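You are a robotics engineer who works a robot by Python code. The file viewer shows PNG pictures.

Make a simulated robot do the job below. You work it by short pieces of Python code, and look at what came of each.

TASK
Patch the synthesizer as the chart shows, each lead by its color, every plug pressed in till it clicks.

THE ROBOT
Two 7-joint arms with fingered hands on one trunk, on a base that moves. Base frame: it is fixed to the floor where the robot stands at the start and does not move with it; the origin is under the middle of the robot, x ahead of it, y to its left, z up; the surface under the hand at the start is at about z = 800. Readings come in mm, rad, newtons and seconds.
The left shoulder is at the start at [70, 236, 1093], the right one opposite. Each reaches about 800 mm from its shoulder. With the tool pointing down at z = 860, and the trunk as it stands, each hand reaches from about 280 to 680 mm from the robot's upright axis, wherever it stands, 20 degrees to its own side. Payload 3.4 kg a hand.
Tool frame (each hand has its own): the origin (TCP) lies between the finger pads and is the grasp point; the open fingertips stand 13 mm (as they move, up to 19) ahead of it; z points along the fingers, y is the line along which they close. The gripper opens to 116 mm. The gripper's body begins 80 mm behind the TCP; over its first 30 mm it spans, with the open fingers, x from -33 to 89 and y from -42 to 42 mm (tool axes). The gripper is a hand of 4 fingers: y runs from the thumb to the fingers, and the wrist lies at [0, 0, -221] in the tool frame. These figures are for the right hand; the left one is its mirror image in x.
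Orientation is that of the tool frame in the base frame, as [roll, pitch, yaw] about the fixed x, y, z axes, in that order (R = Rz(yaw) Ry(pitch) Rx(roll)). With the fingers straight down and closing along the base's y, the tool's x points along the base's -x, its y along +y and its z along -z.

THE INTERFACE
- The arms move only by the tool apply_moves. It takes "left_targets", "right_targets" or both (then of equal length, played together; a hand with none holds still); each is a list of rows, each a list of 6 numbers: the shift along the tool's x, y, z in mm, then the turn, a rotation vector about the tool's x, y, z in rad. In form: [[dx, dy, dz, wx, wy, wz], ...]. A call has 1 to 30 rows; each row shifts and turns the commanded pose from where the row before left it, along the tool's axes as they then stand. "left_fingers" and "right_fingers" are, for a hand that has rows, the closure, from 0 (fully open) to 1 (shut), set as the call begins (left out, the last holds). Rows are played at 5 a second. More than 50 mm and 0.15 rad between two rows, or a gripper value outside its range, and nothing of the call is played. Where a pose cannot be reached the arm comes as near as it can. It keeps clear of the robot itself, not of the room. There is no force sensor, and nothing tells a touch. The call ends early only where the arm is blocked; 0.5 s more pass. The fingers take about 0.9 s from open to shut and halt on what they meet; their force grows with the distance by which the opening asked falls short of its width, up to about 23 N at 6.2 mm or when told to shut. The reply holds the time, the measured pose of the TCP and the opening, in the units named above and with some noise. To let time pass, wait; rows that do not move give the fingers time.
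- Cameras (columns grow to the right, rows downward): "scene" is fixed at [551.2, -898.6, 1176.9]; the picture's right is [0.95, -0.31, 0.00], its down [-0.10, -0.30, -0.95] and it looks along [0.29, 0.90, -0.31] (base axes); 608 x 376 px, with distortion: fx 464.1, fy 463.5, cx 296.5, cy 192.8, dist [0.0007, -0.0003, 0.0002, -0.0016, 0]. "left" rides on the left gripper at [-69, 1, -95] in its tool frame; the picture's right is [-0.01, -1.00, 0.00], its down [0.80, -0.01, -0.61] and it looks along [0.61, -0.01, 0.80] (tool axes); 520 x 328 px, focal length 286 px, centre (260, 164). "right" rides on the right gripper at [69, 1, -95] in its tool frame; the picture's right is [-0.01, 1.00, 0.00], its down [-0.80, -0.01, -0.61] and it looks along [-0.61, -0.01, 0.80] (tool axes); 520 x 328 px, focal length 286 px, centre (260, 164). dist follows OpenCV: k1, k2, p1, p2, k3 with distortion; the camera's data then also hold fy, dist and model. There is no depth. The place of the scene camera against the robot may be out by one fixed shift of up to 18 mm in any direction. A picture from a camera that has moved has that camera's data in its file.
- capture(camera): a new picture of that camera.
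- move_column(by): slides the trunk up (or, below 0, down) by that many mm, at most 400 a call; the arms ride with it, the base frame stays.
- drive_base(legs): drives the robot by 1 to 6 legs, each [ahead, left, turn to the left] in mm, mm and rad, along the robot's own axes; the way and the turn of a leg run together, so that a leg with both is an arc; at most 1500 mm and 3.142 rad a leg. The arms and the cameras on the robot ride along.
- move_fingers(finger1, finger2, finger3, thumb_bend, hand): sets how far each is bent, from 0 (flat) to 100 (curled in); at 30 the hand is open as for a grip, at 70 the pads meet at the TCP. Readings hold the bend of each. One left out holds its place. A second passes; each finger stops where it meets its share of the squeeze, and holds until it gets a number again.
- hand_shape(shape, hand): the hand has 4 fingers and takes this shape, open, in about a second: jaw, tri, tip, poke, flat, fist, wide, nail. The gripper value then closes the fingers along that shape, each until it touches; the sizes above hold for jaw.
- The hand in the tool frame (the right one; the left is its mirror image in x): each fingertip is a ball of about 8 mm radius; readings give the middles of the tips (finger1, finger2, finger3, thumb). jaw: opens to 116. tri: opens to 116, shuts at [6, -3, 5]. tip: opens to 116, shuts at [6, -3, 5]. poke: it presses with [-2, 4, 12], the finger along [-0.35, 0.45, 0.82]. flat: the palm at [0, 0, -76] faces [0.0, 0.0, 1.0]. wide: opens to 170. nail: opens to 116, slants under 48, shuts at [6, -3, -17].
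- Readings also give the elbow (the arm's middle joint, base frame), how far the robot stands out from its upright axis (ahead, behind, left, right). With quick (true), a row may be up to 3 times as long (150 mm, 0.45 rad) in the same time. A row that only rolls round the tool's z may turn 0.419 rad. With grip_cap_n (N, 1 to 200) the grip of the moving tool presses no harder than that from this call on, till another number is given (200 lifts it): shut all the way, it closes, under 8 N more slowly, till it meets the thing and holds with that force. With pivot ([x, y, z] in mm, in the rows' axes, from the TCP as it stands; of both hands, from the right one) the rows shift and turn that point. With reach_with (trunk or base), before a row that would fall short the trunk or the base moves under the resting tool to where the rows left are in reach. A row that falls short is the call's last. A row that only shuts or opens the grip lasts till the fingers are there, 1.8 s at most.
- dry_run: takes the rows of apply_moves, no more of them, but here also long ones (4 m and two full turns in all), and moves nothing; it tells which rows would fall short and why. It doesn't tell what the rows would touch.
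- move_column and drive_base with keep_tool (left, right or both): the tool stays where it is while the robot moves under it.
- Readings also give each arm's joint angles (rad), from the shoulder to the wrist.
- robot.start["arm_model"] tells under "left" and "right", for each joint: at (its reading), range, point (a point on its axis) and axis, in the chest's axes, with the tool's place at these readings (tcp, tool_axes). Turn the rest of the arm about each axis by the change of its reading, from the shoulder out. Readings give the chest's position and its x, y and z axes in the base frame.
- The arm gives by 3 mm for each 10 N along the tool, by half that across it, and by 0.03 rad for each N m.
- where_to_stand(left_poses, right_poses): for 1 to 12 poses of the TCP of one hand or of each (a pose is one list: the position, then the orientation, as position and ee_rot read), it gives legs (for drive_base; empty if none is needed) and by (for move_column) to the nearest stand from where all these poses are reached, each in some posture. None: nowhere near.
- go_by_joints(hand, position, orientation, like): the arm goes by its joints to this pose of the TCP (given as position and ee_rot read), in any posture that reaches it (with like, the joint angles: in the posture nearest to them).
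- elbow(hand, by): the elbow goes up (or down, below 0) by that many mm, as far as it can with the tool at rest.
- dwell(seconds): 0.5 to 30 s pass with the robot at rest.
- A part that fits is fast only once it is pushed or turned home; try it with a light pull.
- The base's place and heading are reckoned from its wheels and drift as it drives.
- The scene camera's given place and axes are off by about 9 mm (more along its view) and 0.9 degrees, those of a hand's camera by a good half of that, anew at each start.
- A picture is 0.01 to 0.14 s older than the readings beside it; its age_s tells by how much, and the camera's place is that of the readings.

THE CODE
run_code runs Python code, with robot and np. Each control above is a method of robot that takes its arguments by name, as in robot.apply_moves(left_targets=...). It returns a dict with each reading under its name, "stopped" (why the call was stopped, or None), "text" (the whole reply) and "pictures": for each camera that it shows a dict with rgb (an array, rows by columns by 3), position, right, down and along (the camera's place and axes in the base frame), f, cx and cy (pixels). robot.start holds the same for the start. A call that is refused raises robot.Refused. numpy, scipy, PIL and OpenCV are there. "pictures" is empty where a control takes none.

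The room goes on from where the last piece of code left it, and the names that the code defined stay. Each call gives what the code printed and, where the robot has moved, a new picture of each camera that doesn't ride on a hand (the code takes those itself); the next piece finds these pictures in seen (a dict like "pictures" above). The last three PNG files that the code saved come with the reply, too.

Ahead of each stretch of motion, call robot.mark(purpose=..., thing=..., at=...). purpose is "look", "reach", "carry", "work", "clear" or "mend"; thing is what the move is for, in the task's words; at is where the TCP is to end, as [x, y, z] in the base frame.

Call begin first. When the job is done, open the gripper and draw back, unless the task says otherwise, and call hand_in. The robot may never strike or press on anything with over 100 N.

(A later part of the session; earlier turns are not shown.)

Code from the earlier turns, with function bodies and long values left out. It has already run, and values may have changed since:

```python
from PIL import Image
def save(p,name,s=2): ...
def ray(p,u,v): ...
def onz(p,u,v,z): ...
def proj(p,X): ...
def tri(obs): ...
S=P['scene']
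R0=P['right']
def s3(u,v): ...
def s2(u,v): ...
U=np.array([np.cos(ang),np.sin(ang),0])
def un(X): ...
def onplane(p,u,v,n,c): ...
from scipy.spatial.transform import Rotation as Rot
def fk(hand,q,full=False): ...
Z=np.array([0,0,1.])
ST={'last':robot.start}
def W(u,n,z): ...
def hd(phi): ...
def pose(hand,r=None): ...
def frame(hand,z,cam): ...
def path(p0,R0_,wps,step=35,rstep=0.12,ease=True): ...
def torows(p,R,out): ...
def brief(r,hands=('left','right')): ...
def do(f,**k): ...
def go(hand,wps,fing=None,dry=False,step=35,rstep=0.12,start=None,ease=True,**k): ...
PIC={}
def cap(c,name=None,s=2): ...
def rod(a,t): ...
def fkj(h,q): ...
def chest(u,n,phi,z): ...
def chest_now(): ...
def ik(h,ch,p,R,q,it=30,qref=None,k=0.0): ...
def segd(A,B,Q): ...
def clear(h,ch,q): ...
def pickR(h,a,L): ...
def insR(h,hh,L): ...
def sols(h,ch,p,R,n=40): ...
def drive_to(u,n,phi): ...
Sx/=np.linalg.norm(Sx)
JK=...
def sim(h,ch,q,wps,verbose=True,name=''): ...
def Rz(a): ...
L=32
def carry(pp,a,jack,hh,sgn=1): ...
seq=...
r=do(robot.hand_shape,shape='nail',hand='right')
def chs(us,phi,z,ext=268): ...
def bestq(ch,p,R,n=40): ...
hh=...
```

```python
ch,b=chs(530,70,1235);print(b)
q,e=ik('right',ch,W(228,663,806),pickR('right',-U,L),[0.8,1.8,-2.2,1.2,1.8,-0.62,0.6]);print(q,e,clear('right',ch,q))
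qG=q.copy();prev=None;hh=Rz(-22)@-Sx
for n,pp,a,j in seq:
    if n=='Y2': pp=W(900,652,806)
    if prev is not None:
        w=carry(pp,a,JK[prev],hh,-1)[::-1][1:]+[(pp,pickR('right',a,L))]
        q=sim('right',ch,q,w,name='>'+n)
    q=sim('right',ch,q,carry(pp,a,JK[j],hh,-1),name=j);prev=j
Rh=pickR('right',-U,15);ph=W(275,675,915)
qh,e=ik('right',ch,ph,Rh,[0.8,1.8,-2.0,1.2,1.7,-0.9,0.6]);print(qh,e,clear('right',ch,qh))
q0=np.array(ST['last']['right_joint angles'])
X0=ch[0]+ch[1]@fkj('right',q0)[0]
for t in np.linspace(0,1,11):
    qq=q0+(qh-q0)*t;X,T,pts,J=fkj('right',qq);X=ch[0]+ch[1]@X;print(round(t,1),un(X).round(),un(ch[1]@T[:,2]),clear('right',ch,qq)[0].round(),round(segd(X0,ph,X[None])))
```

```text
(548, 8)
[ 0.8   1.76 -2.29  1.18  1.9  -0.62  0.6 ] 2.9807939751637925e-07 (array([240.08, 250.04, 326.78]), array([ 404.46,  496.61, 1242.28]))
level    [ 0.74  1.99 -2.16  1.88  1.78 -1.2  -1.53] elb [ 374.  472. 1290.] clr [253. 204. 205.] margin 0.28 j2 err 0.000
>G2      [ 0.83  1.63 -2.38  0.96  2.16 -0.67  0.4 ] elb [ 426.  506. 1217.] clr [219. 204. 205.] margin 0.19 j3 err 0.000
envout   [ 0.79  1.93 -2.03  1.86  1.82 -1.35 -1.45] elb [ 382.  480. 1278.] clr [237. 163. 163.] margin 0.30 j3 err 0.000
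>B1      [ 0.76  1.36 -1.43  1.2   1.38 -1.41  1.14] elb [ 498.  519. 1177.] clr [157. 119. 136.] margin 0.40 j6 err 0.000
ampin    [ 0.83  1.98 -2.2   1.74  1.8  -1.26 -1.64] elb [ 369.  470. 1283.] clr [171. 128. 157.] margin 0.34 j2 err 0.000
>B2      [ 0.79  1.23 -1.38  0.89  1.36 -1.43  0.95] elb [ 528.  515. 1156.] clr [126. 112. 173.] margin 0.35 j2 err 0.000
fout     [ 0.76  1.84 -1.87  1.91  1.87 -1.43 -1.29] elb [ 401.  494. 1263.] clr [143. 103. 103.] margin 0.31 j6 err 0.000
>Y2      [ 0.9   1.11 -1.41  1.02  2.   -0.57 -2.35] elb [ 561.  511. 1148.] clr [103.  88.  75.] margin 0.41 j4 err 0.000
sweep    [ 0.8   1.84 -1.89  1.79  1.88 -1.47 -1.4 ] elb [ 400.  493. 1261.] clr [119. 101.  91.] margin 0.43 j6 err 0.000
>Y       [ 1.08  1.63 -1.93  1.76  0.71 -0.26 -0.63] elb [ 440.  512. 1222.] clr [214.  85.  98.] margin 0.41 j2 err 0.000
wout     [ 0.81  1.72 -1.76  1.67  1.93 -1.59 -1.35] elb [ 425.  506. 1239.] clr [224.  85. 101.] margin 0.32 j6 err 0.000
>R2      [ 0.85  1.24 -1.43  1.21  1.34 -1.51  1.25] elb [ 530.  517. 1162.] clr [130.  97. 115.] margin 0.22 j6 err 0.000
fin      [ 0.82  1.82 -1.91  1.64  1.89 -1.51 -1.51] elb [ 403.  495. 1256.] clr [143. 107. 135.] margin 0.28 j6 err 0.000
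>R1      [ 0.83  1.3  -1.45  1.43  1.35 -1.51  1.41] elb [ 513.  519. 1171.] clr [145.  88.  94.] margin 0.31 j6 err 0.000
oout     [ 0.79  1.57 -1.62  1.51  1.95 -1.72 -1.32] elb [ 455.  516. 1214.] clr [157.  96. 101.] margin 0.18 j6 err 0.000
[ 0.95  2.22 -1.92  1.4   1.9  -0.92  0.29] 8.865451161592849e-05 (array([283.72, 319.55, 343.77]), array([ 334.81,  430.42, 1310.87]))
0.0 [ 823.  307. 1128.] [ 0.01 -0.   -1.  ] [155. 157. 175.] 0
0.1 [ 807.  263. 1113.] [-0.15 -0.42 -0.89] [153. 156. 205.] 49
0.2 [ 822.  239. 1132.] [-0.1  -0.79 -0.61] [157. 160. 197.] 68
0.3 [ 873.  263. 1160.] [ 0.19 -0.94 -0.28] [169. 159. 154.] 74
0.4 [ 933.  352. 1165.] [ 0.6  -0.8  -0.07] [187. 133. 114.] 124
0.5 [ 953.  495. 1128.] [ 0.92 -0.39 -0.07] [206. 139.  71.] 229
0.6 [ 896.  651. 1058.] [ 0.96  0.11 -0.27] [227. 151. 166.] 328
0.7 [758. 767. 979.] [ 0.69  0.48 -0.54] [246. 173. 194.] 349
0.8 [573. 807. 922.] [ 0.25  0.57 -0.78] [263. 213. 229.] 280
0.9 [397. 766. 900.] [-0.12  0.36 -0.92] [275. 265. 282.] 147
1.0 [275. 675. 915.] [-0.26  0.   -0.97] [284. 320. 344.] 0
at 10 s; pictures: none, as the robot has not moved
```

```python
robot.mark(purpose='reach',thing='green lead',at=[float(v) for v in W(825,307,1137)])
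r=drive_to(546,8,70)
p=cap('right','a3')
ch=chest_now();q0=np.array(ST['last']['right_joint angles'])
def jpath(qa,qb,n=10):
    Xa=ch[0]+ch[1]@fkj('right',qa)[0];Xb=ch[0]+ch[1]@fkj('right',qb)[0]
    for t in np.linspace(0,1,n+1):
        qq=qa+(qb-qa)*t;X,T,pts,J=fkj('right',qq);X=ch[0]+ch[1]@X;print(round(t,1),un(X).round(),un(ch[1]@T[:,2]),clear('right',ch,qq)[0].round(),round(segd(Xa,Xb,X[None])))
qh,e=ik('right',ch,ph,Rh,[0.95,2.1,-1.9,1.4,1.9,-0.9,0.3]);print(qh,e)
qA=np.array([1.1,2.0,-1.55,1.75,-1.4,0.9,2.7])
jpath(q0,qA);print();jpath(qA,qh)
```

```text
[432.56  45.29] -0.3363874421210776
t 12.8 stopped None base [419.8, 331.5, 0.342] chest [418.7, 330.8, 1245.3]
left p [ 818.3  820.9 1256.9] un [1152.55 -122.99 1256.9 ] gap 115.7 q [1.283, 1.735, -1.168, 2.089, -1.052, 0.253, -1.991] elb un [ 752.42 -454.21 1260.6 ]
right p [ 823.   276.2 1137.6] un [ 813.41  303.28 1137.6 ] gap 115.9 q [1.368, 0.915, -0.953, 2.183, -1.403, 2.011, 2.838] elb un [ 627.54  506.75 1225.  ]
base un [534.87   6.56   0.  ] 70.59515659347416 [590.0, 263.0, 573.0, 510.0]
[ 0.93  2.19 -1.94  1.41  1.91 -0.89  0.32] 0.00012756683557958346
0.0 [ 812.  302. 1138.] [ 0. -0. -1.] [166. 167. 184.] 0
0.1 [ 818.  322. 1115.] [-0.02 -0.07 -1.  ] [165. 168. 155.] 21
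0.2 [ 822.  348. 1091.] [-0.02 -0.14 -0.99] [170. 173. 121.] 41
0.3 [ 822.  378. 1067.] [ 0.   -0.19 -0.98] [179. 178.  83.] 59
0.4 [ 817.  413. 1043.] [ 0.04 -0.22 -0.98] [191. 180.  40.] 73
0.5 [ 806.  453. 1020.] [ 0.08 -0.22 -0.97] [207. 176.   4.] 83
0.6 [787. 496. 998.] [ 0.13 -0.2  -0.97] [223. 167.  39.] 86
0.7 [759. 543. 978.] [ 0.17 -0.16 -0.97] [239. 170.  85.] 81
0.8 [722. 589. 963.] [ 0.2  -0.09 -0.98] [254. 177. 128.] 65
0.9 [674. 635. 952.] [ 0.22  0.   -0.98] [268. 187. 165.] 39
1.0 [616. 678. 947.] [ 0.21  0.11 -0.97] [280. 206. 194.] 0

0.0 [616. 678. 947.] [ 0.21  0.11 -0.97] [280. 206. 194.] 0
0.1 [645. 676. 954.] [ 0.44  0.07 -0.9 ] [281. 213. 198.] 30
0.2 [660. 698. 971.] [ 0.6   0.14 -0.79] [283. 221. 211.] 54
0.3 [652. 740. 988.] [ 0.67  0.31 -0.68] [285. 230. 230.] 82
0.4 [617. 787. 997.] [ 0.61  0.5  -0.61] [286. 242. 248.] 120
0.5 [555. 827. 996.] [ 0.45  0.67 -0.59] [288. 254. 261.] 159
0.6 [478. 845. 984.] [ 0.21  0.74 -0.64] [289. 267. 276.] 175
0.7 [398. 834. 965.] [-0.04  0.69 -0.72] [291. 281. 292.] 163
0.8 [331. 796. 943.] [-0.23  0.53 -0.82] [292. 295. 308.] 123
0.9 [288. 739. 924.] [-0.31  0.27 -0.91] [293. 309. 326.] 64
1.0 [275. 675. 915.] [-0.26  0.   -0.97] [294. 324. 344.] 0
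at 13 s; pictures: scene, a3.png
```

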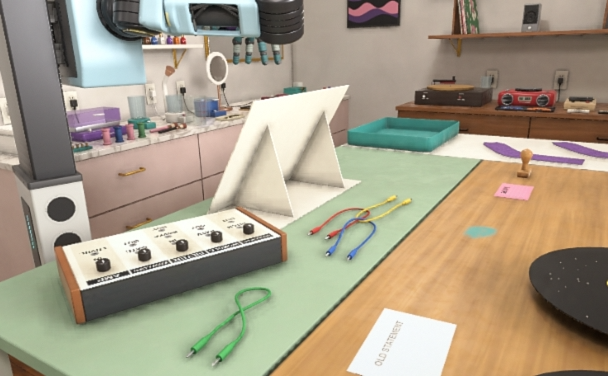

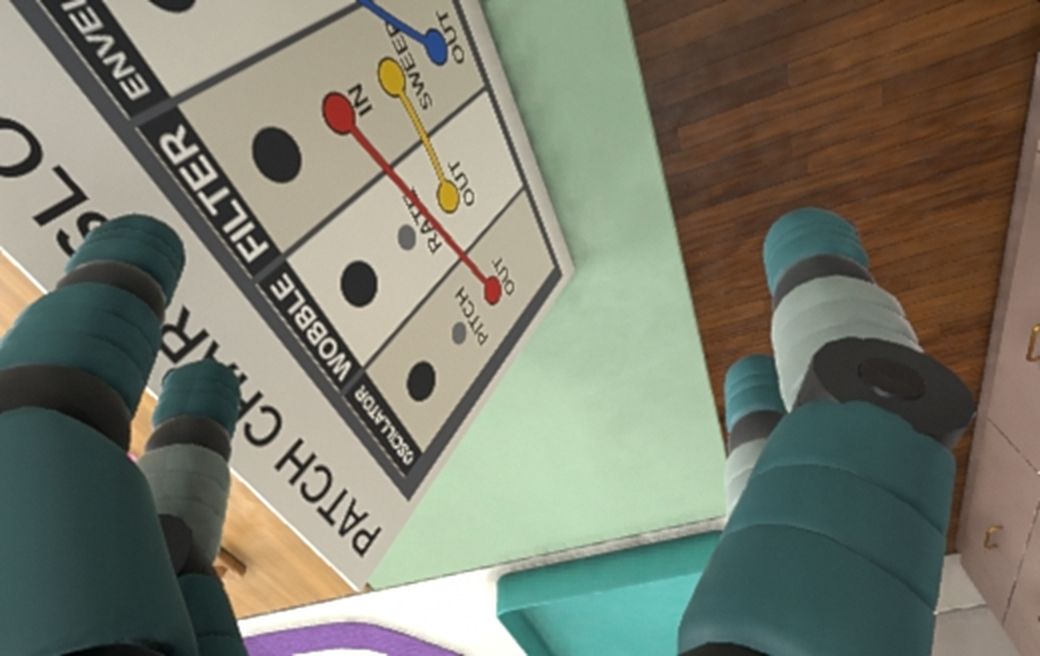

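```python
A3=PIC['a3']
X,e=tri([(A3,*s2(362,590)),(S,*s3(1047,255))]);print(un(X),e)
print(un(onz(A3,*s2(575,268),800)),[un(onplane(A3,*s2(362,590),U,uu)) for uu in (1025,1035,1045)])
p0,Rn=pose('right')
def tilt(dirv,deg): return -Z*np.cos(np.radians(deg))+dirv*np.sin(np.radians(deg))
w1=(W(815,490,1150),frame('right',tilt(hd(60),25),-hd(35)))
w2=(W(720,680,1110),frame('right',tilt(hd(35),42),-hd(10)))
w3=(W(540,760,1030),frame('right',tilt(hd(5),40),-hd(-15)))
q=q0.copy()
for w in (w1,w2,w3): q=sim('right',ch,q,[w])
qA=q
jpath(qA,qh)
out=go('right',[w1,w2,w3],dry=True)
```

```text
[1013.78  468.26 1062.61] [array([ 0.9, -2.4]), array([ 0.5, -0.9])]
[1014.18  321.63  800.  ] [array([1025.  ,  476.81, 1058.25]), array([1035.  ,  484.01, 1051.95]), array([1045.  ,  491.21, 1045.65])]
         [ 1.22  1.57 -0.85  2.23 -1.67  1.58  2.88] elb [ 454.  518. 1256.] clr [167. 170.  87.] margin 0.02 j6 err 0.000
         [ 1.47  2.02 -1.41  2.13 -2.03  1.09  2.99] elb [ 346.  464. 1259.] clr [242. 222.  92.] margin 0.01 j7 err 0.000
         [ 1.77  2.27 -1.8   1.96 -2.28  1.12  3.  ] elb [ 301.  415. 1209.] clr [277. 205. 198.] margin 0.00 j7 err 0.000
0.0 [ 540.  760. 1030.] [ 0.06  0.64 -0.77] [283. 211. 214.] 0
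0.1 [584. 724. 996.] [ 0.31  0.43 -0.85] [285. 214. 208.] 67
0.2 [619. 704. 994.] [ 0.54  0.3  -0.79] [287. 219. 204.] 104
0.3 [ 635.  714. 1009.] [ 0.69  0.31 -0.65] [289. 227. 213.] 108
0.4 [ 623.  751. 1024.] [ 0.72  0.45 -0.53] [291. 238. 233.] 84
0.5 [ 578.  797. 1026.] [ 0.6   0.63 -0.48] [292. 250. 254.] 53
0.6 [ 504.  831. 1010.] [ 0.37  0.77 -0.53] [292. 265. 269.] 80
0.7 [418. 835. 981.] [ 0.08  0.77 -0.64] [293. 280. 287.] 109
0.8 [339. 803. 949.] [-0.17  0.6  -0.78] [294. 295. 305.] 103
0.9 [288. 744. 925.] [-0.3   0.32 -0.9 ] [294. 310. 324.] 61
1.0 [275. 675. 915.] [-0.26  0.   -0.97] [294. 324. 344.] 0
20 rows every row is in reach
right fingertips at the last pose, as now bent (base frame): [[957.0, -212.0, 1034.0], [964.0, -243.0, 1056.0], [848.0, -294.0, 1019.0], [841.0, -264.0, 997.0]]
at 13 s; pictures: scene
```

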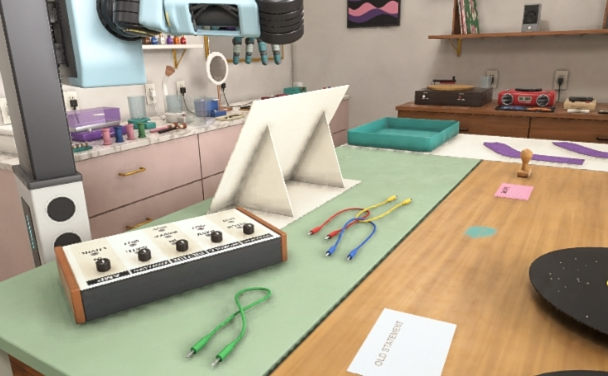

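```python
w1=(W(810,490,1145),frame('right',tilt(hd(60),25),-hd(50)))
w2=(W(720,660,1110),frame('right',tilt(hd(35),38),-hd(35)))
w3=(W(590,720,1030),frame('right',tilt(hd(20),36),-hd(20)))
q=q0.copy()
for w in (w1,w2,w3): q=sim('right',ch,q,[w])
robot.mark(purpose='reach',thing='green lead',at=[float(v) for v in ph])
r=go('right',[w1,w2,w3],fing=0.78)
print(r['right_fingertips'],r['right_bend'])
p=cap('right','a4')
ch=chest_now();jpath(np.array(r['right_joint angles']),qh)
```

```text
[ 1.21  1.6  -0.85  2.25 -1.66  1.55  2.59] elb [ 446.  516. 1259.] clr [167. 170.  83.] margin 0.02 j6 err 0.000
         [ 1.14  2.05 -1.14  2.16 -1.9   1.05  2.49] elb [ 350.  461. 1300.] clr [246. 234.  88.] margin 0.25 j4 err 0.000
         [ 1.12  2.25 -1.48  2.05 -1.99  0.77  2.56] elb [ 317.  425. 1313.] clr [288. 202. 186.] margin 0.32 j2 err 0.000
t 17.4 stopped None base [419.8, 331.5, 0.342] chest [418.0, 329.6, 1246.5]
right p [ 913.4 -188.4 1031. ] un [ 591.28  721.24 1031.  ] gap 25.5 q [1.344, 2.244, -1.587, 2.054, -2.037, 0.887, 2.491] elb un [ 306.19  424.49 1281.  ]
 err [ 1.77 -0.15  1.  ] [0.04 0.13 0.06]
[[18.3, 20.6, -18.3], [-19.4, 20.5, -18.5], [-19.1, -20.8, -17.0], [18.7, -20.7, -17.0]] [66.0, 66.0, 66.0, 48.0]
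0.0 [ 589.  720. 1031.] [ 0.2   0.55 -0.81] [294. 203. 193.] 0
0.1 [ 617.  691. 1007.] [ 0.39  0.36 -0.84] [294. 206. 186.] 46
0.2 [ 639.  687. 1009.] [ 0.57  0.29 -0.77] [294. 212. 189.] 64
0.3 [ 644.  711. 1022.] [ 0.67  0.35 -0.65] [294. 221. 205.] 56
0.4 [ 621.  754. 1030.] [ 0.66  0.5  -0.56] [294. 233. 229.] 47
0.5 [ 567.  800. 1027.] [ 0.52  0.67 -0.53] [294. 247. 248.] 83
0.6 [ 491.  829. 1009.] [ 0.28  0.77 -0.58] [295. 263. 265.] 123
0.7 [406. 828. 981.] [ 0.    0.74 -0.68] [295. 279. 284.] 133
0.8 [332. 795. 952.] [-0.22  0.57 -0.79] [295. 295. 303.] 110
0.9 [285. 738. 928.] [-0.32  0.29 -0.9 ] [295. 310. 324.] 60
1.0 [274. 675. 916.] [-0.26 -0.   -0.97] [295. 325. 345.] 0
at 17 s; pictures: scene, a4.png
```

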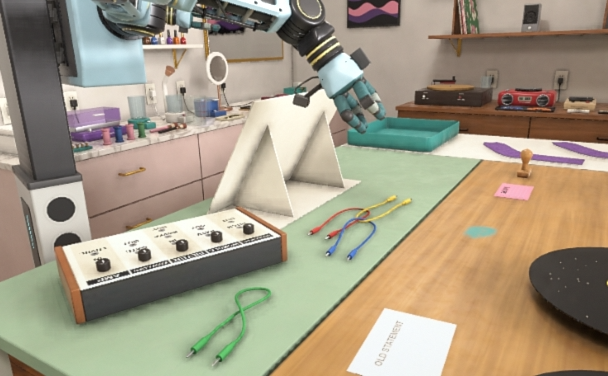

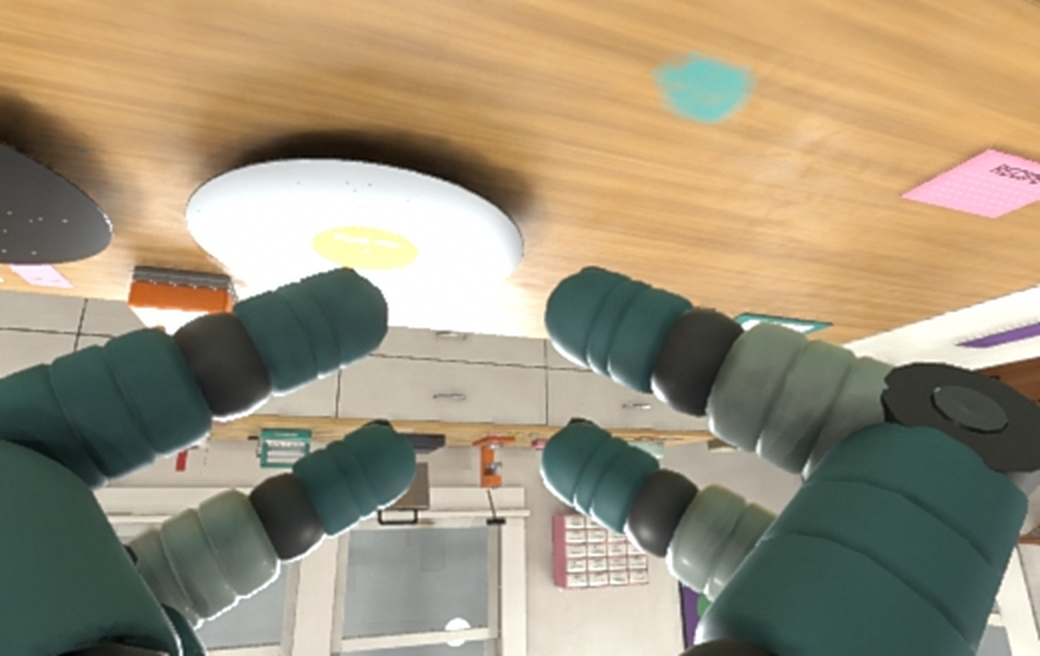

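```python
def eul(R): return [float(v) for v in Rot.from_matrix(R).as_euler('xyz')]
Rh=pickR('right',-U,5);ph=W(285,672,905)
qh,e=ik('right',ch,ph,Rh,[0.95,2.1,-1.9,1.4,1.9,-0.9,0.3]);print(qh,e)
robot.mark(purpose='reach',thing='green plug',at=[float(v) for v in ph])
r=do(robot.go_by_joints,hand='right',position=[float(v) for v in ph],orientation=eul(Rh),like=[float(v) for v in qh]);brief(r,('right',))
p=cap('right','a5')
```

```text
[ 1.07  2.23 -2.01  1.35  2.07 -0.89  0.13] 4.21914584508272e-07
t 21.6 stopped None base [419.8, 331.5, 0.342] chest [417.5, 329.3, 1243.9]
right p [ 645.3 -342.5  905.7] un [285.95 672.27 905.7 ] gap 25.3 q [1.07, 2.244, -2.007, 1.363, 2.061, -0.887, 0.133] elb un [ 317.07  423.14 1304.1 ]
at 22 s; pictures: scene, a5.png
```

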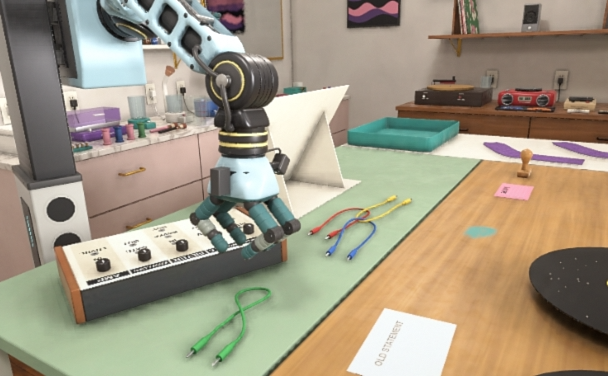

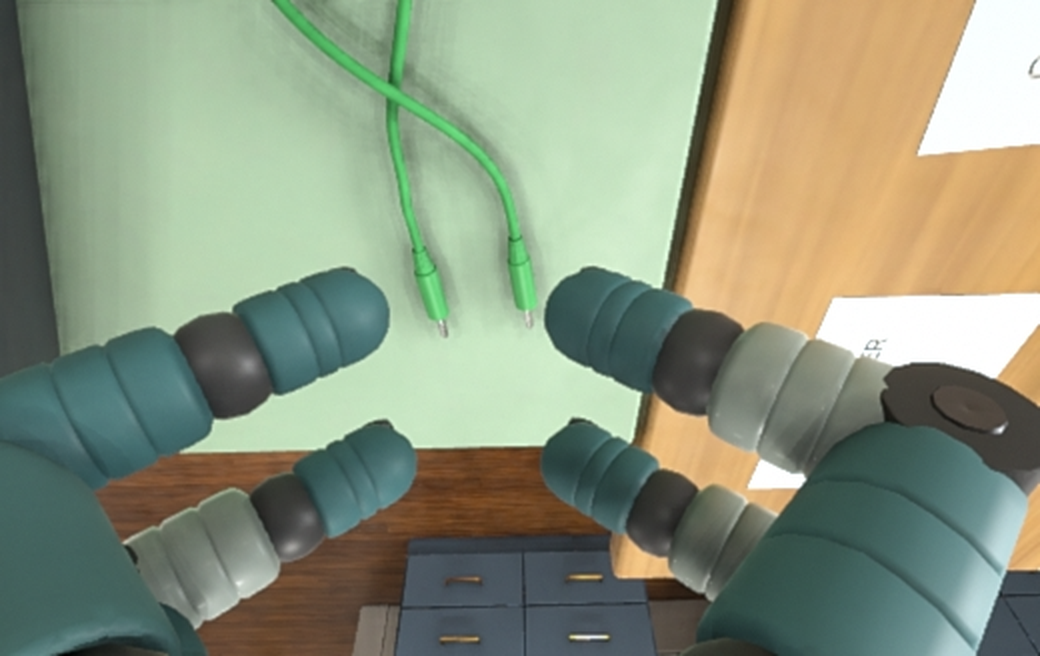

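```python
def capn(c,name,n=4):
    ps=[robot.capture(camera=c)['pictures'][c] for i in range(n)]
    p=dict(ps[0]);p['rgb']=np.mean([x['rgb'] for x in ps],axis=0).round().astype('uint8')
    for k in ('position','right','down','along'): p[k]=np.mean([x[k] for x in ps],axis=0)
    p['sd']=np.std([x['position'] for x in ps],axis=0);PIC[name]=p;return p
from PIL import ImageDraw
def zoom(p,x0,y0,x1,y1,s=8,name='a.png',marks=(),grid=10,gam=1.0):
    a=p['rgb'][y0:y1,x0:x1].astype(float);a=(255*(a/255)**gam).astype('uint8')
    im=Image.fromarray(a).resize(((x1-x0)*s,(y1-y0)*s),Image.BICUBIC);d=ImageDraw.Draw(im)
    for x in range((x0+grid-1)//grid*grid,x1,grid):
        X=(x-x0+.5)*s;d.line([X,0,X,8],fill=(255,0,0));d.text((X+2,8),str(x),fill=(255,0,0))
    for y in range((y0+grid-1)//grid*grid,y1,grid):
        Y=(y-y0+.5)*s;d.line([0,Y,8,Y],fill=(255,0,0));d.text((10,Y-5),str(y),fill=(255,0,0))
    for m in marks:
        X=(m[0]-x0+.5)*s;Y=(m[1]-y0+.5)*s;c=m[2] if len(m)>2 else (255,0,255)
        d.line([X-5,Y,X+5,Y],fill=c);d.line([X,Y-5,X,Y+5],fill=c)
    im.save(name);print('zoom',name,'px = %d-0.5+X/%d, %d-0.5+Y/%d'%(x0,s,y0,s))
p=capn('right','a5',6);print(p['sd'])
zoom(p,190,105,290,185,12,'a.png')
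ps=capn('scene','s5',6)
zoom(ps,170,110,320,280,7,'b.png')
zoom(ps,175,315,255,375,14,'c.png')
```

```text
[0. 0. 0.]
zoom a.png px = 190-0.5+X/12, 105-0.5+Y/12
zoom b.png px = 170-0.5+X/7, 110-0.5+Y/7
zoom c.png px = 175-0.5+X/14, 315-0.5+Y/14
at 22 s; pictures: a.png, b.png, c.png
```

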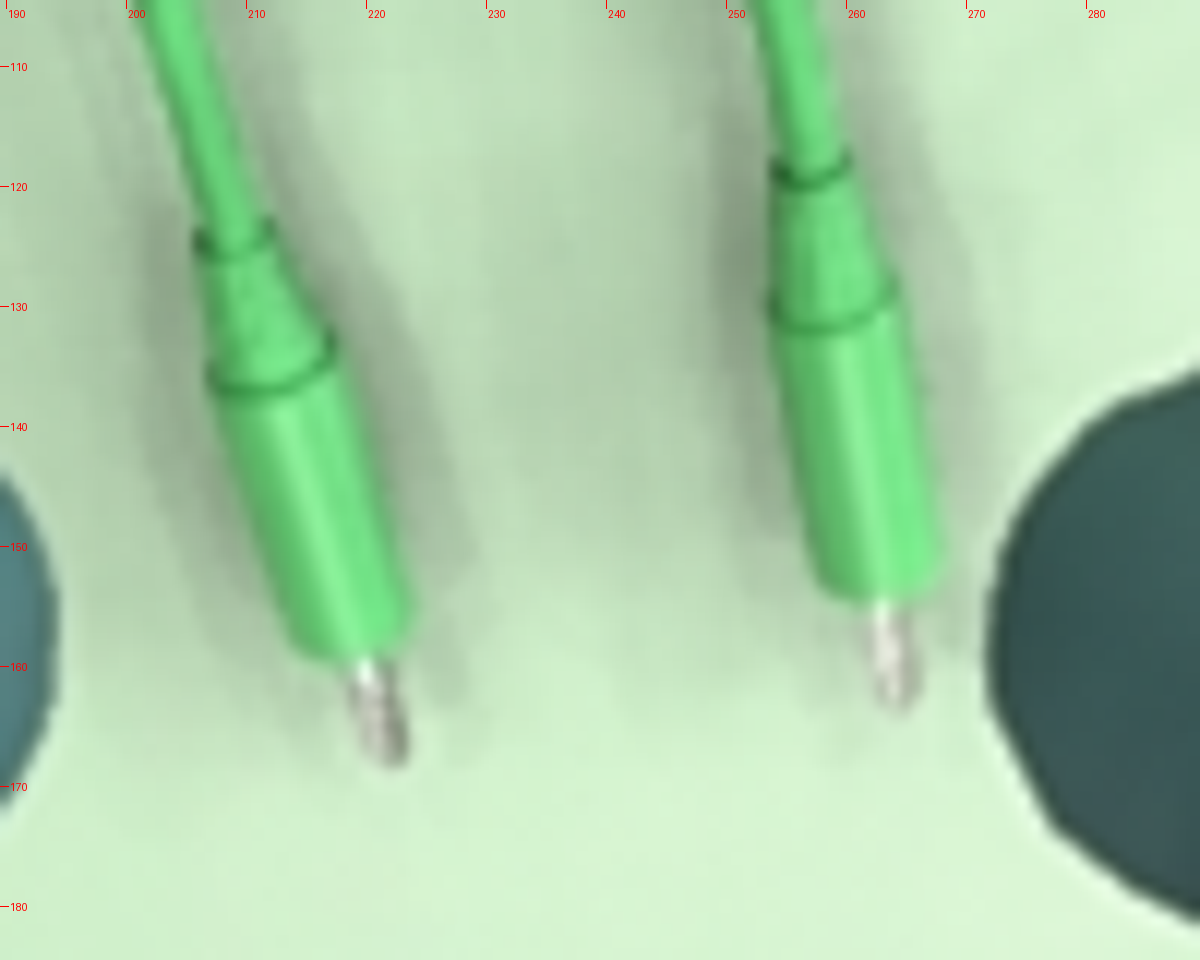

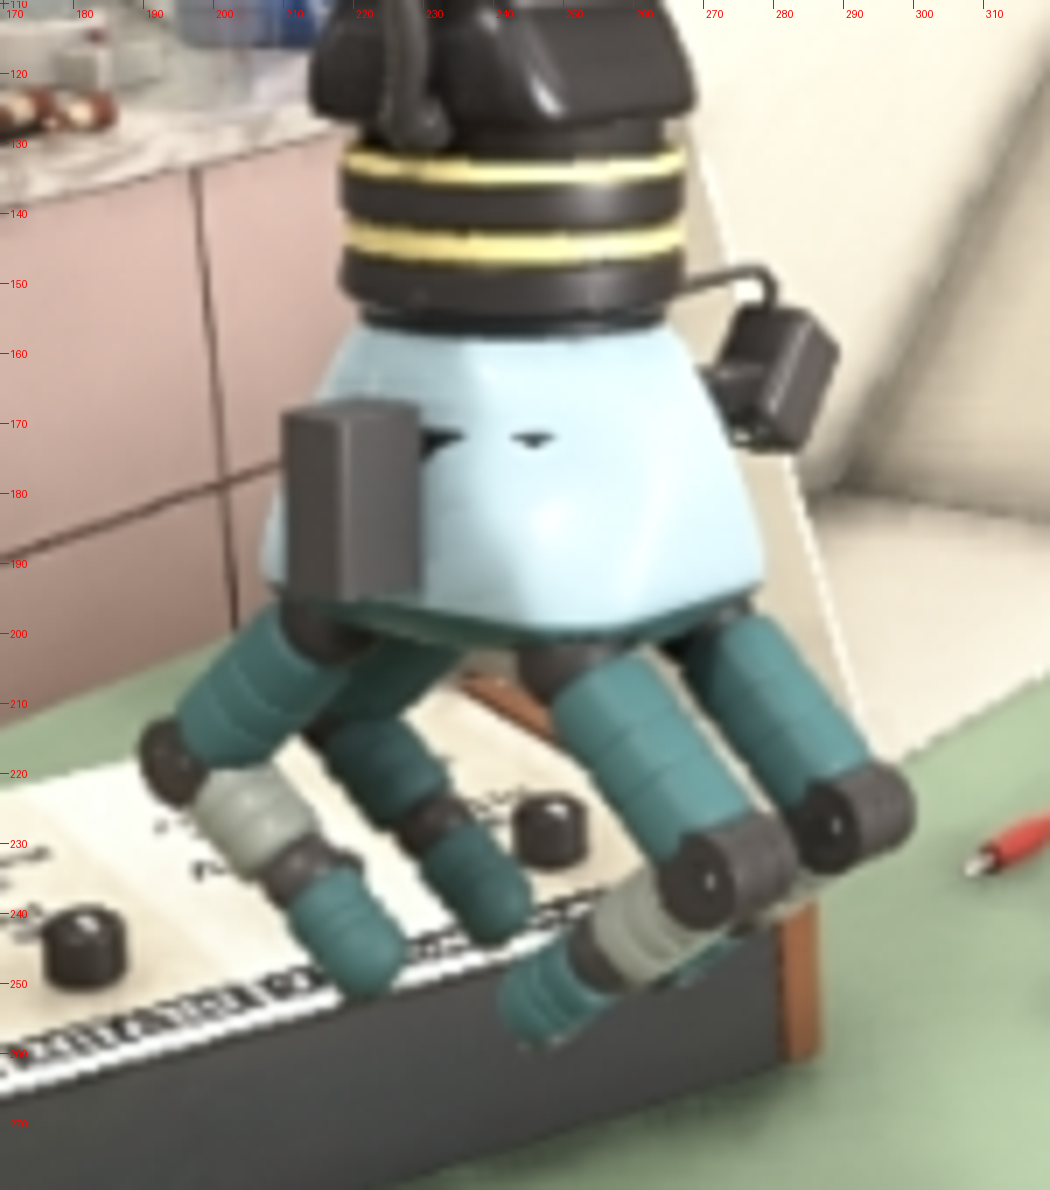

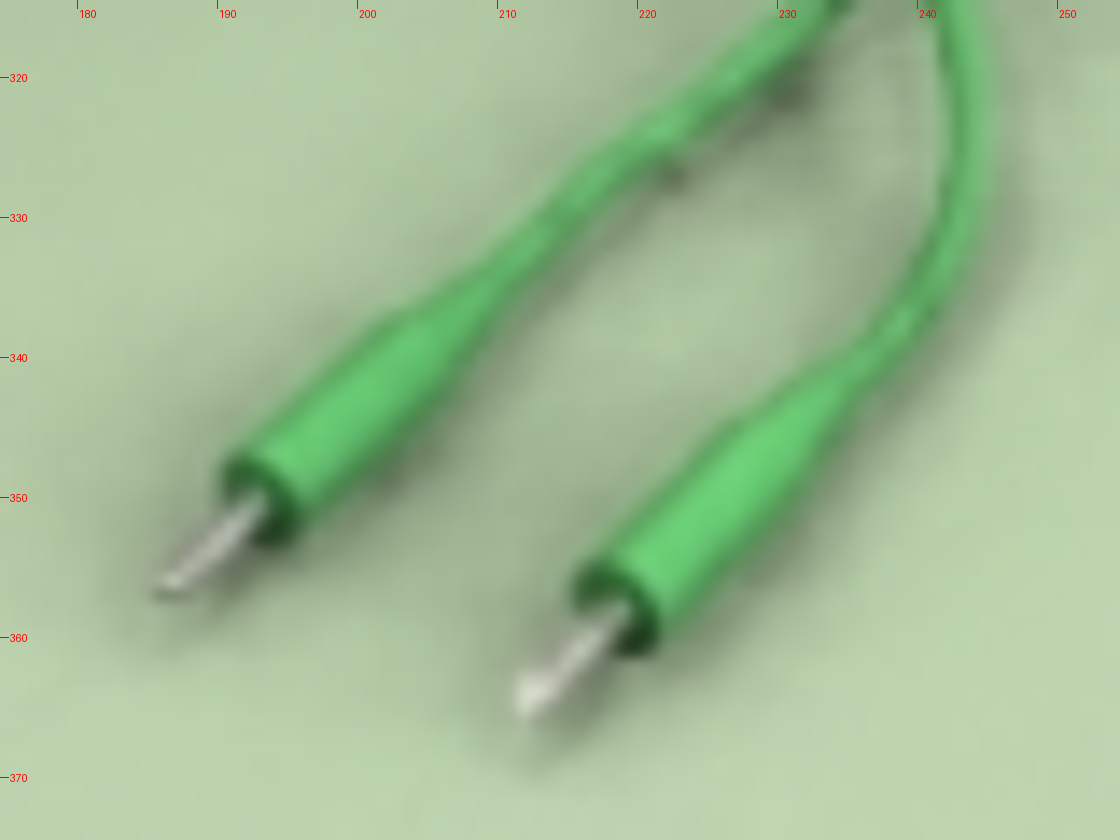

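```python
r=do(robot.move_fingers,finger1=0,thumb_bend=0,hand='right')
print(r['right_fingertips'],r['right_bend'],r['right_finger_gap'],r['right_shape'],r['t'])
p=cap('right','a6')
ps=capn('scene','s6',3)
zoom(ps,150,110,340,280,6,'b.png')
```

```text
[[19.1, 35.6, -6.3], [-18.5, 20.7, -16.7], [-19.1, -20.8, -17.0], [19.1, -57.8, 0.2]] [51.0, 66.0, 66.0, 48.0] 79.3 fingers 23.0
zoom b.png px = 150-0.5+X/6, 110-0.5+Y/6
at 23 s; pictures: scene, a6.png, b.png
```

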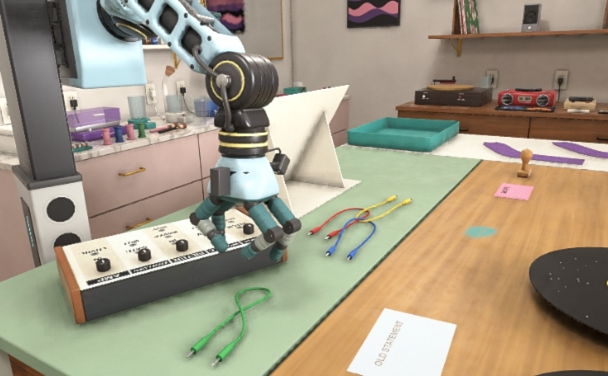

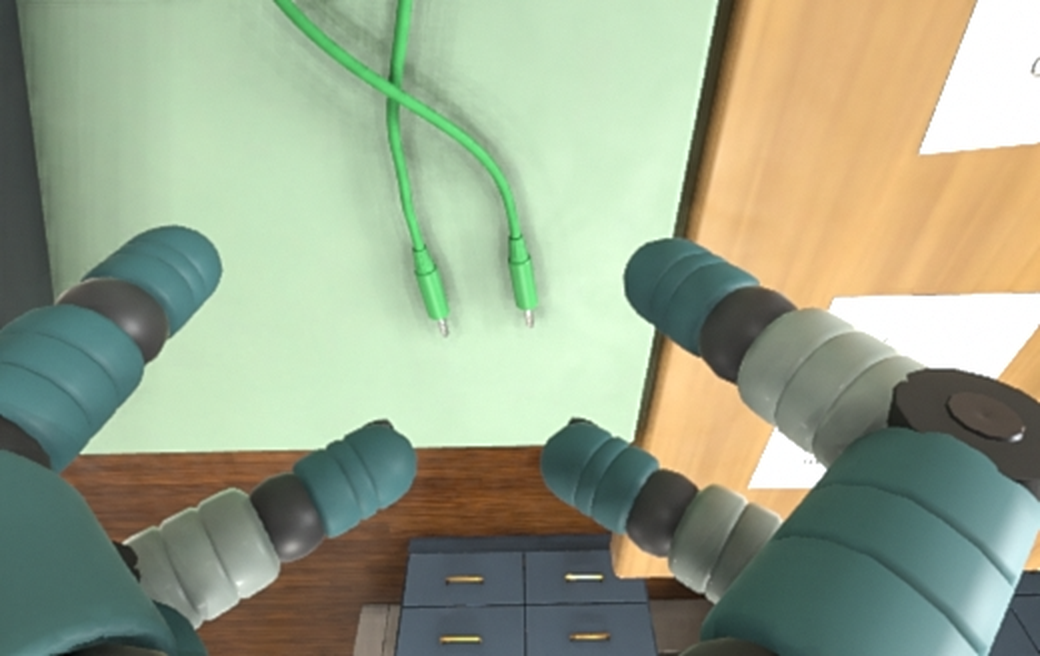

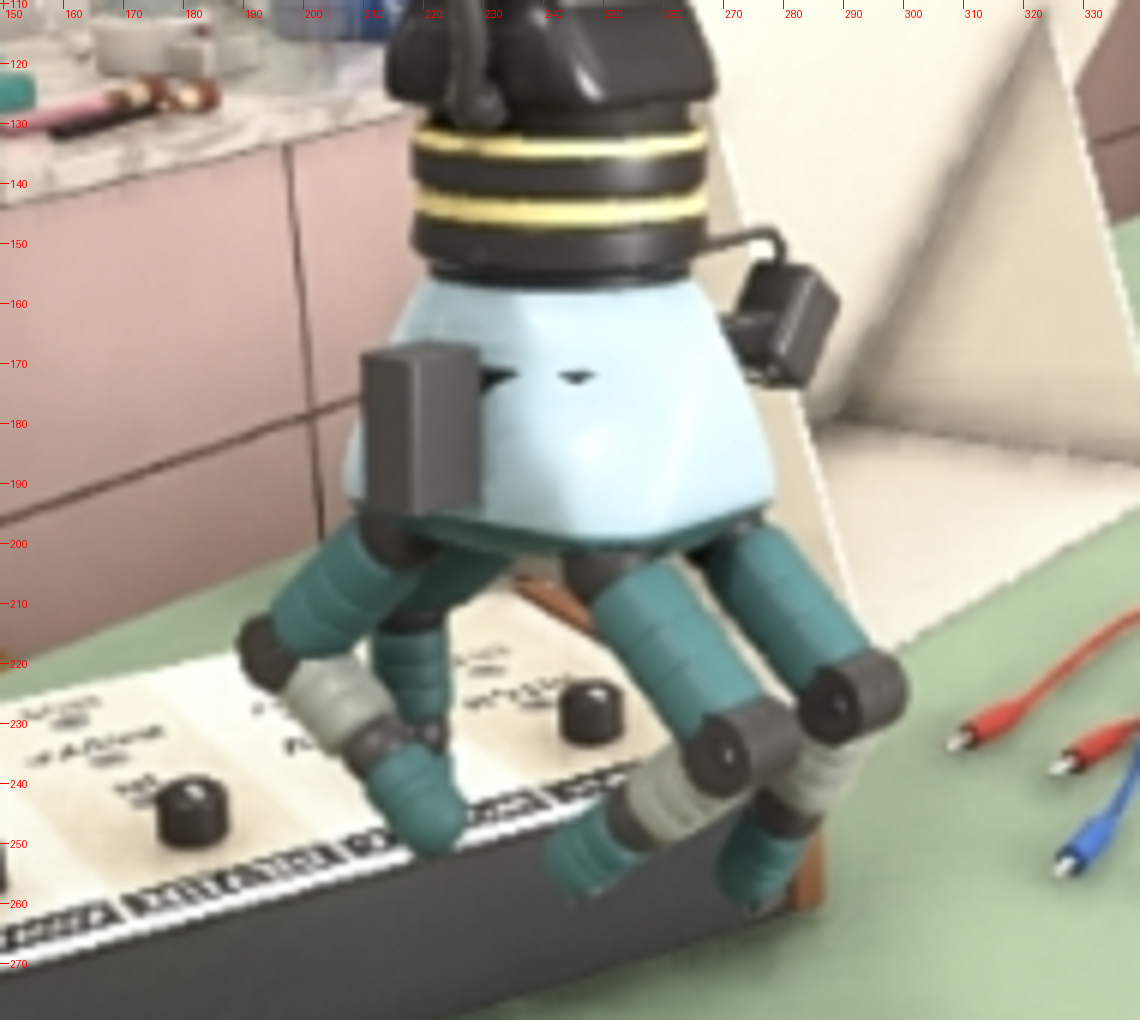

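```python
print(r['text'])
r=do(robot.dwell,seconds=0.5)
print(r['right_fingertips'],r['right_bend'],r['right_finger_gap'],r['right_shape'],r['t'],r['right_position'],r['right_ee_rot'],r['right_joint angles'])
```

```text
t: 23.0
left_position: [820.6, 821.6, 1255.2]
left_ee_rot: [-3.123, 1.419, 3.031]
left_finger_gap: 115.7
left_shape: jaw
left_bend: [30.0, 30.0, 30.0, 30.0]
left_fingertips: [[-18.5, 65.3, 4.9], [19.8, 65.9, 4.6], [18.9, -66.2, 4.8], [-18.6, -65.4, 5.3]]
left_joint angles: [1.279, 1.726, -1.161, 2.082, -1.061, 0.258, -1.981]
left_elbow: [299.7, 825.6, 1260.4]
right_position: [645.1, -342.7, 905.7]
right_ee_rot: [3.138, 0.089, 0.677]
right_finger_gap: 79.3
right_shape: fingers
right_bend: [51.0, 66.0, 66.0, 48.0]
right_fingertips: [[19.1, 35.6, -6.3], [-18.5, 20.7, -16.7], [-19.1, -20.8, -17.0], [19.1, -57.8, 0.2]]
right_joint angles: [1.07, 2.243, -2.007, 1.363, 2.061, -0.888, 0.133]
right_elbow: [510.7, -131.9, 1305.2]
trunk travel left (down, up): [-753.0, 187.0]
robot x, y, heading: [419.8, 331.5, 0.342]
stands out: [592.0, 263.0, 572.0, 786.0]
chest position: [417.5, 329.2, 1243.9]
chest axes: [[0.9417, 0.3366, -0.0003], [-0.3366, 0.9417, 0.0005], [0.0005, -0.0004, 1.0]]
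[[19.2, 42.1, -3.0], [-18.5, 20.7, -16.7], [-19.1, -20.8, -17.0], [19.0, -72.9, -2.1]] [47.0, 66.0, 66.0, 34.0] 100.8 fingers 23.5 [645.1, -342.7, 905.7] [3.138, 0.089, 0.677] [1.07, 2.243, -2.007, 1.363, 2.061, -0.888, 0.133]
at 23 s; pictures: scene
```

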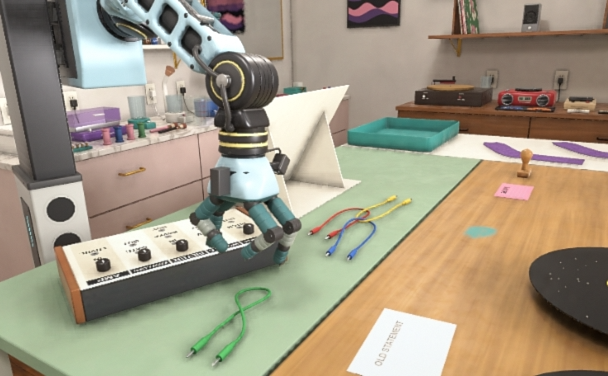

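```python
def fst(r): print(r['t'],r['right_fingertips'],r['right_bend'],r['right_finger_gap'],r['right_shape'])
for i in range(3):
    r=do(robot.dwell,seconds=1.5);fst(r)
    if r['right_bend'][0]<2: break
p=cap('right','a6')
ps=capn('scene','s6',3)
zoom(ps,140,110,350,290,6,'b.png')
```

```text
25.0 [[18.7, 62.9, -0.2], [-18.5, 20.7, -16.7], [-19.1, -20.8, -17.0], [18.7, -91.7, -10.9]] [33.0, 66.0, 66.0, 0.0] 139.6 fingers
26.5 [[19.5, 83.7, -4.0], [-18.5, 20.7, -16.7], [-19.1, -20.8, -17.0], [18.7, -91.7, -10.9]] [12.0, 66.0, 66.0, 0.0] 159.9 fingers
28.0 [[19.8, 92.8, -11.2], [-18.5, 20.7, -16.7], [-19.1, -20.8, -17.0], [18.7, -91.7, -10.9]] [0.0, 66.0, 66.0, 0.0] 169.3 fingers
zoom b.png px = 140-0.5+X/6, 110-0.5+Y/6
at 28 s; pictures: scene, a6.png, b.png
```

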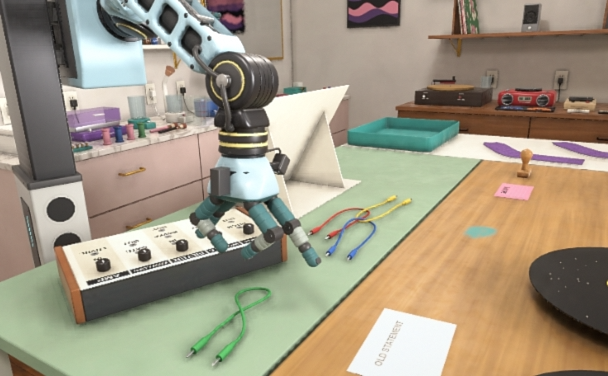

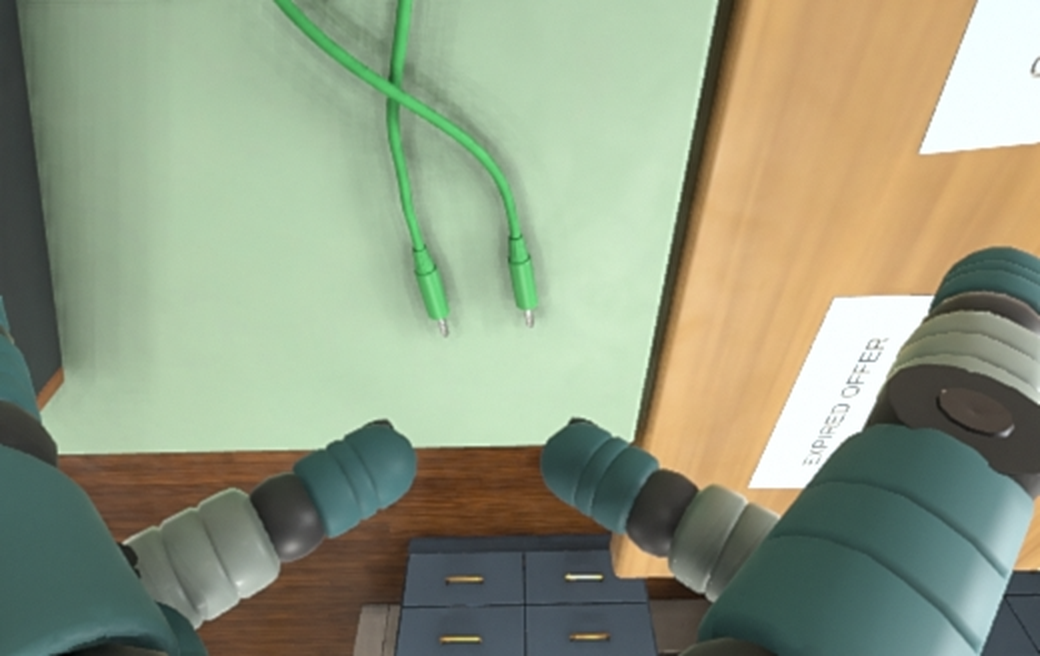

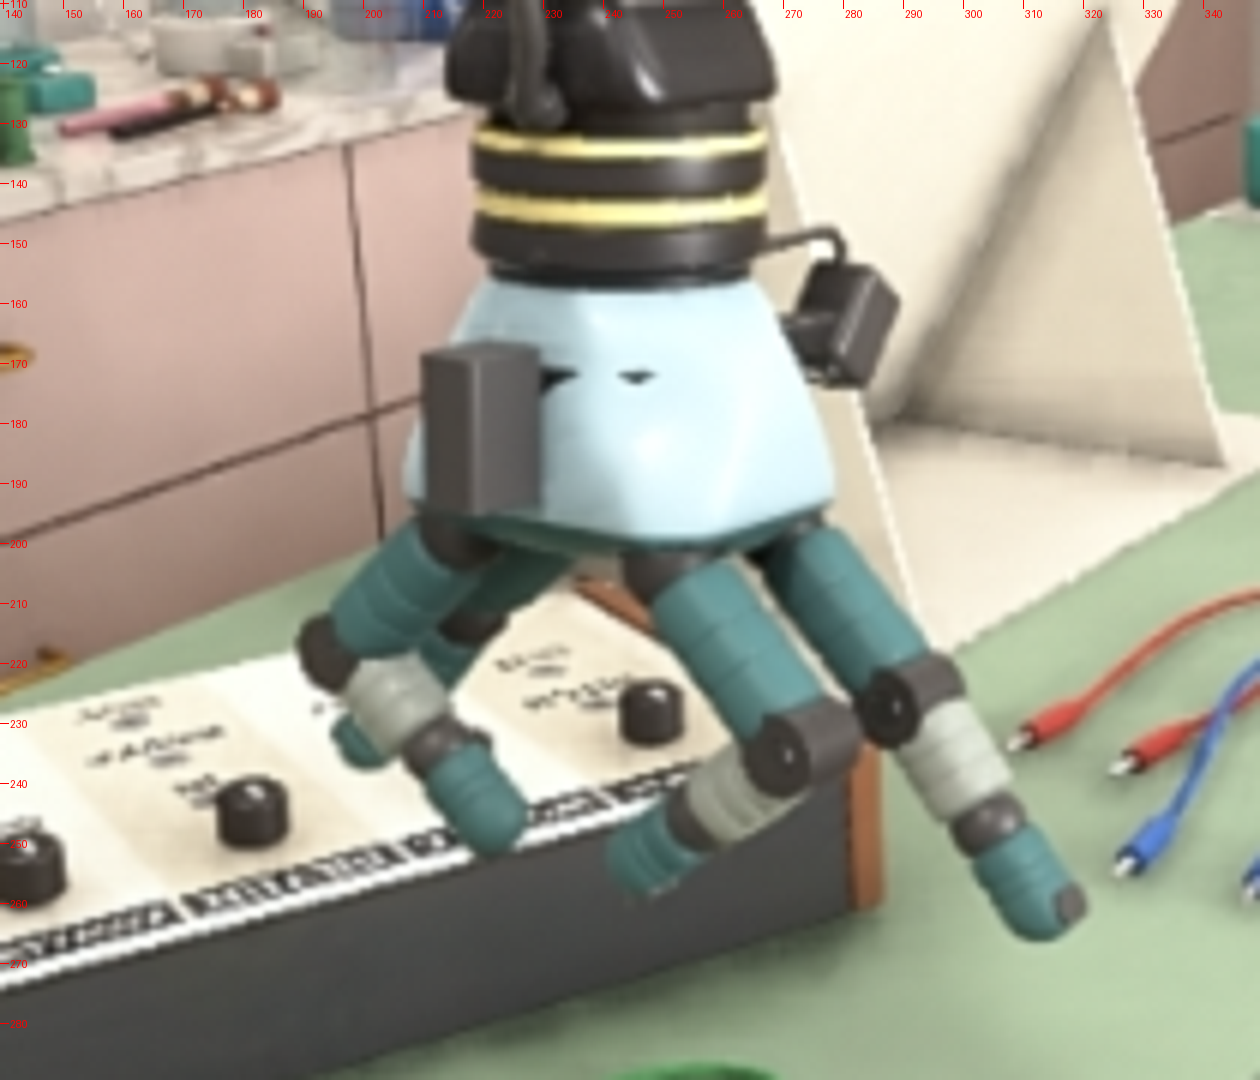

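```python
def toolcam(p,r,hand='right'):
    t,R=pose(hand,r)
    return R.T@(np.array(p['position'])-t),R.T@np.column_stack([p['right'],p['down'],p['along']])
A6=capn('right','a6',4)
c0,Cm0=toolcam(A6,ST['last']);print(c0,Cm0.round(4).tolist())
print(toolcam(R0,robot.start)[0],toolcam(R0,robot.start)[1].round(4).tolist())
F=285.6
def tproj(X,c=None,Cm=None):
    c=CAM['c'] if c is None else c;Cm=CAM['R'] if Cm is None else Cm
    Y=(np.array(X,float)-c)@Cm;return np.stack([CAM['cx']+F*Y[...,0]/Y[...,2],CAM['cy']+F*Y[...,1]/Y[...,2]],-1)
CAM={'c':c0,'R':Cm0,'cx':259.5,'cy':163.5}
def ballpts(X,rad,n=60):
    X=np.array(X,float);v=X-CAM['c'];d=np.linalg.norm(v);v/=d;a=np.cross(v,[0,1,0]);a/=np.linalg.norm(a);b=np.cross(v,a)
    t=np.linspace(0,2*np.pi,n);return tproj(X-v*rad**2/d+rad*np.sqrt(1-rad**2/d**2)*(np.outer(np.cos(t),a)+np.outer(np.sin(t),b)))
def over(p,tips,name,rad=8,s=3):
    im=Image.fromarray(p['rgb']).resize((520*s,328*s),Image.BICUBIC);d=ImageDraw.Draw(im)
    for X in tips:
        d.line([tuple((q+.5)*s) for q in ballpts(X,rad)],fill=(255,0,255))
    im.save(name)
TIPS={'a5':[[19,20.6,-17.3],[-19,20.6,-17.3],[-19,-20.6,-17.3],[19,-20.6,-17.3]],'a1':[[19,66,5],[-19,66,5],[-19,-66,5],[19,-66,5]]}
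over(PIC['a5'],TIPS['a5'],'a.png');over(PIC['a3'],TIPS['a1'],'b.png')
```

```text
[ 68.11   0.09 -93.52] [[-0.0081, -0.7949, -0.6067], [0.9999, -0.0062, -0.0052], [0.0004, -0.6068, 0.7949]]
[ 70.31   1.   -93.64] [[-0.0092, -0.795, -0.6065], [0.9999, -0.0078, -0.0051], [-0.0007, -0.6065, 0.7951]]
at 28 s; pictures: a.png, b.png
```

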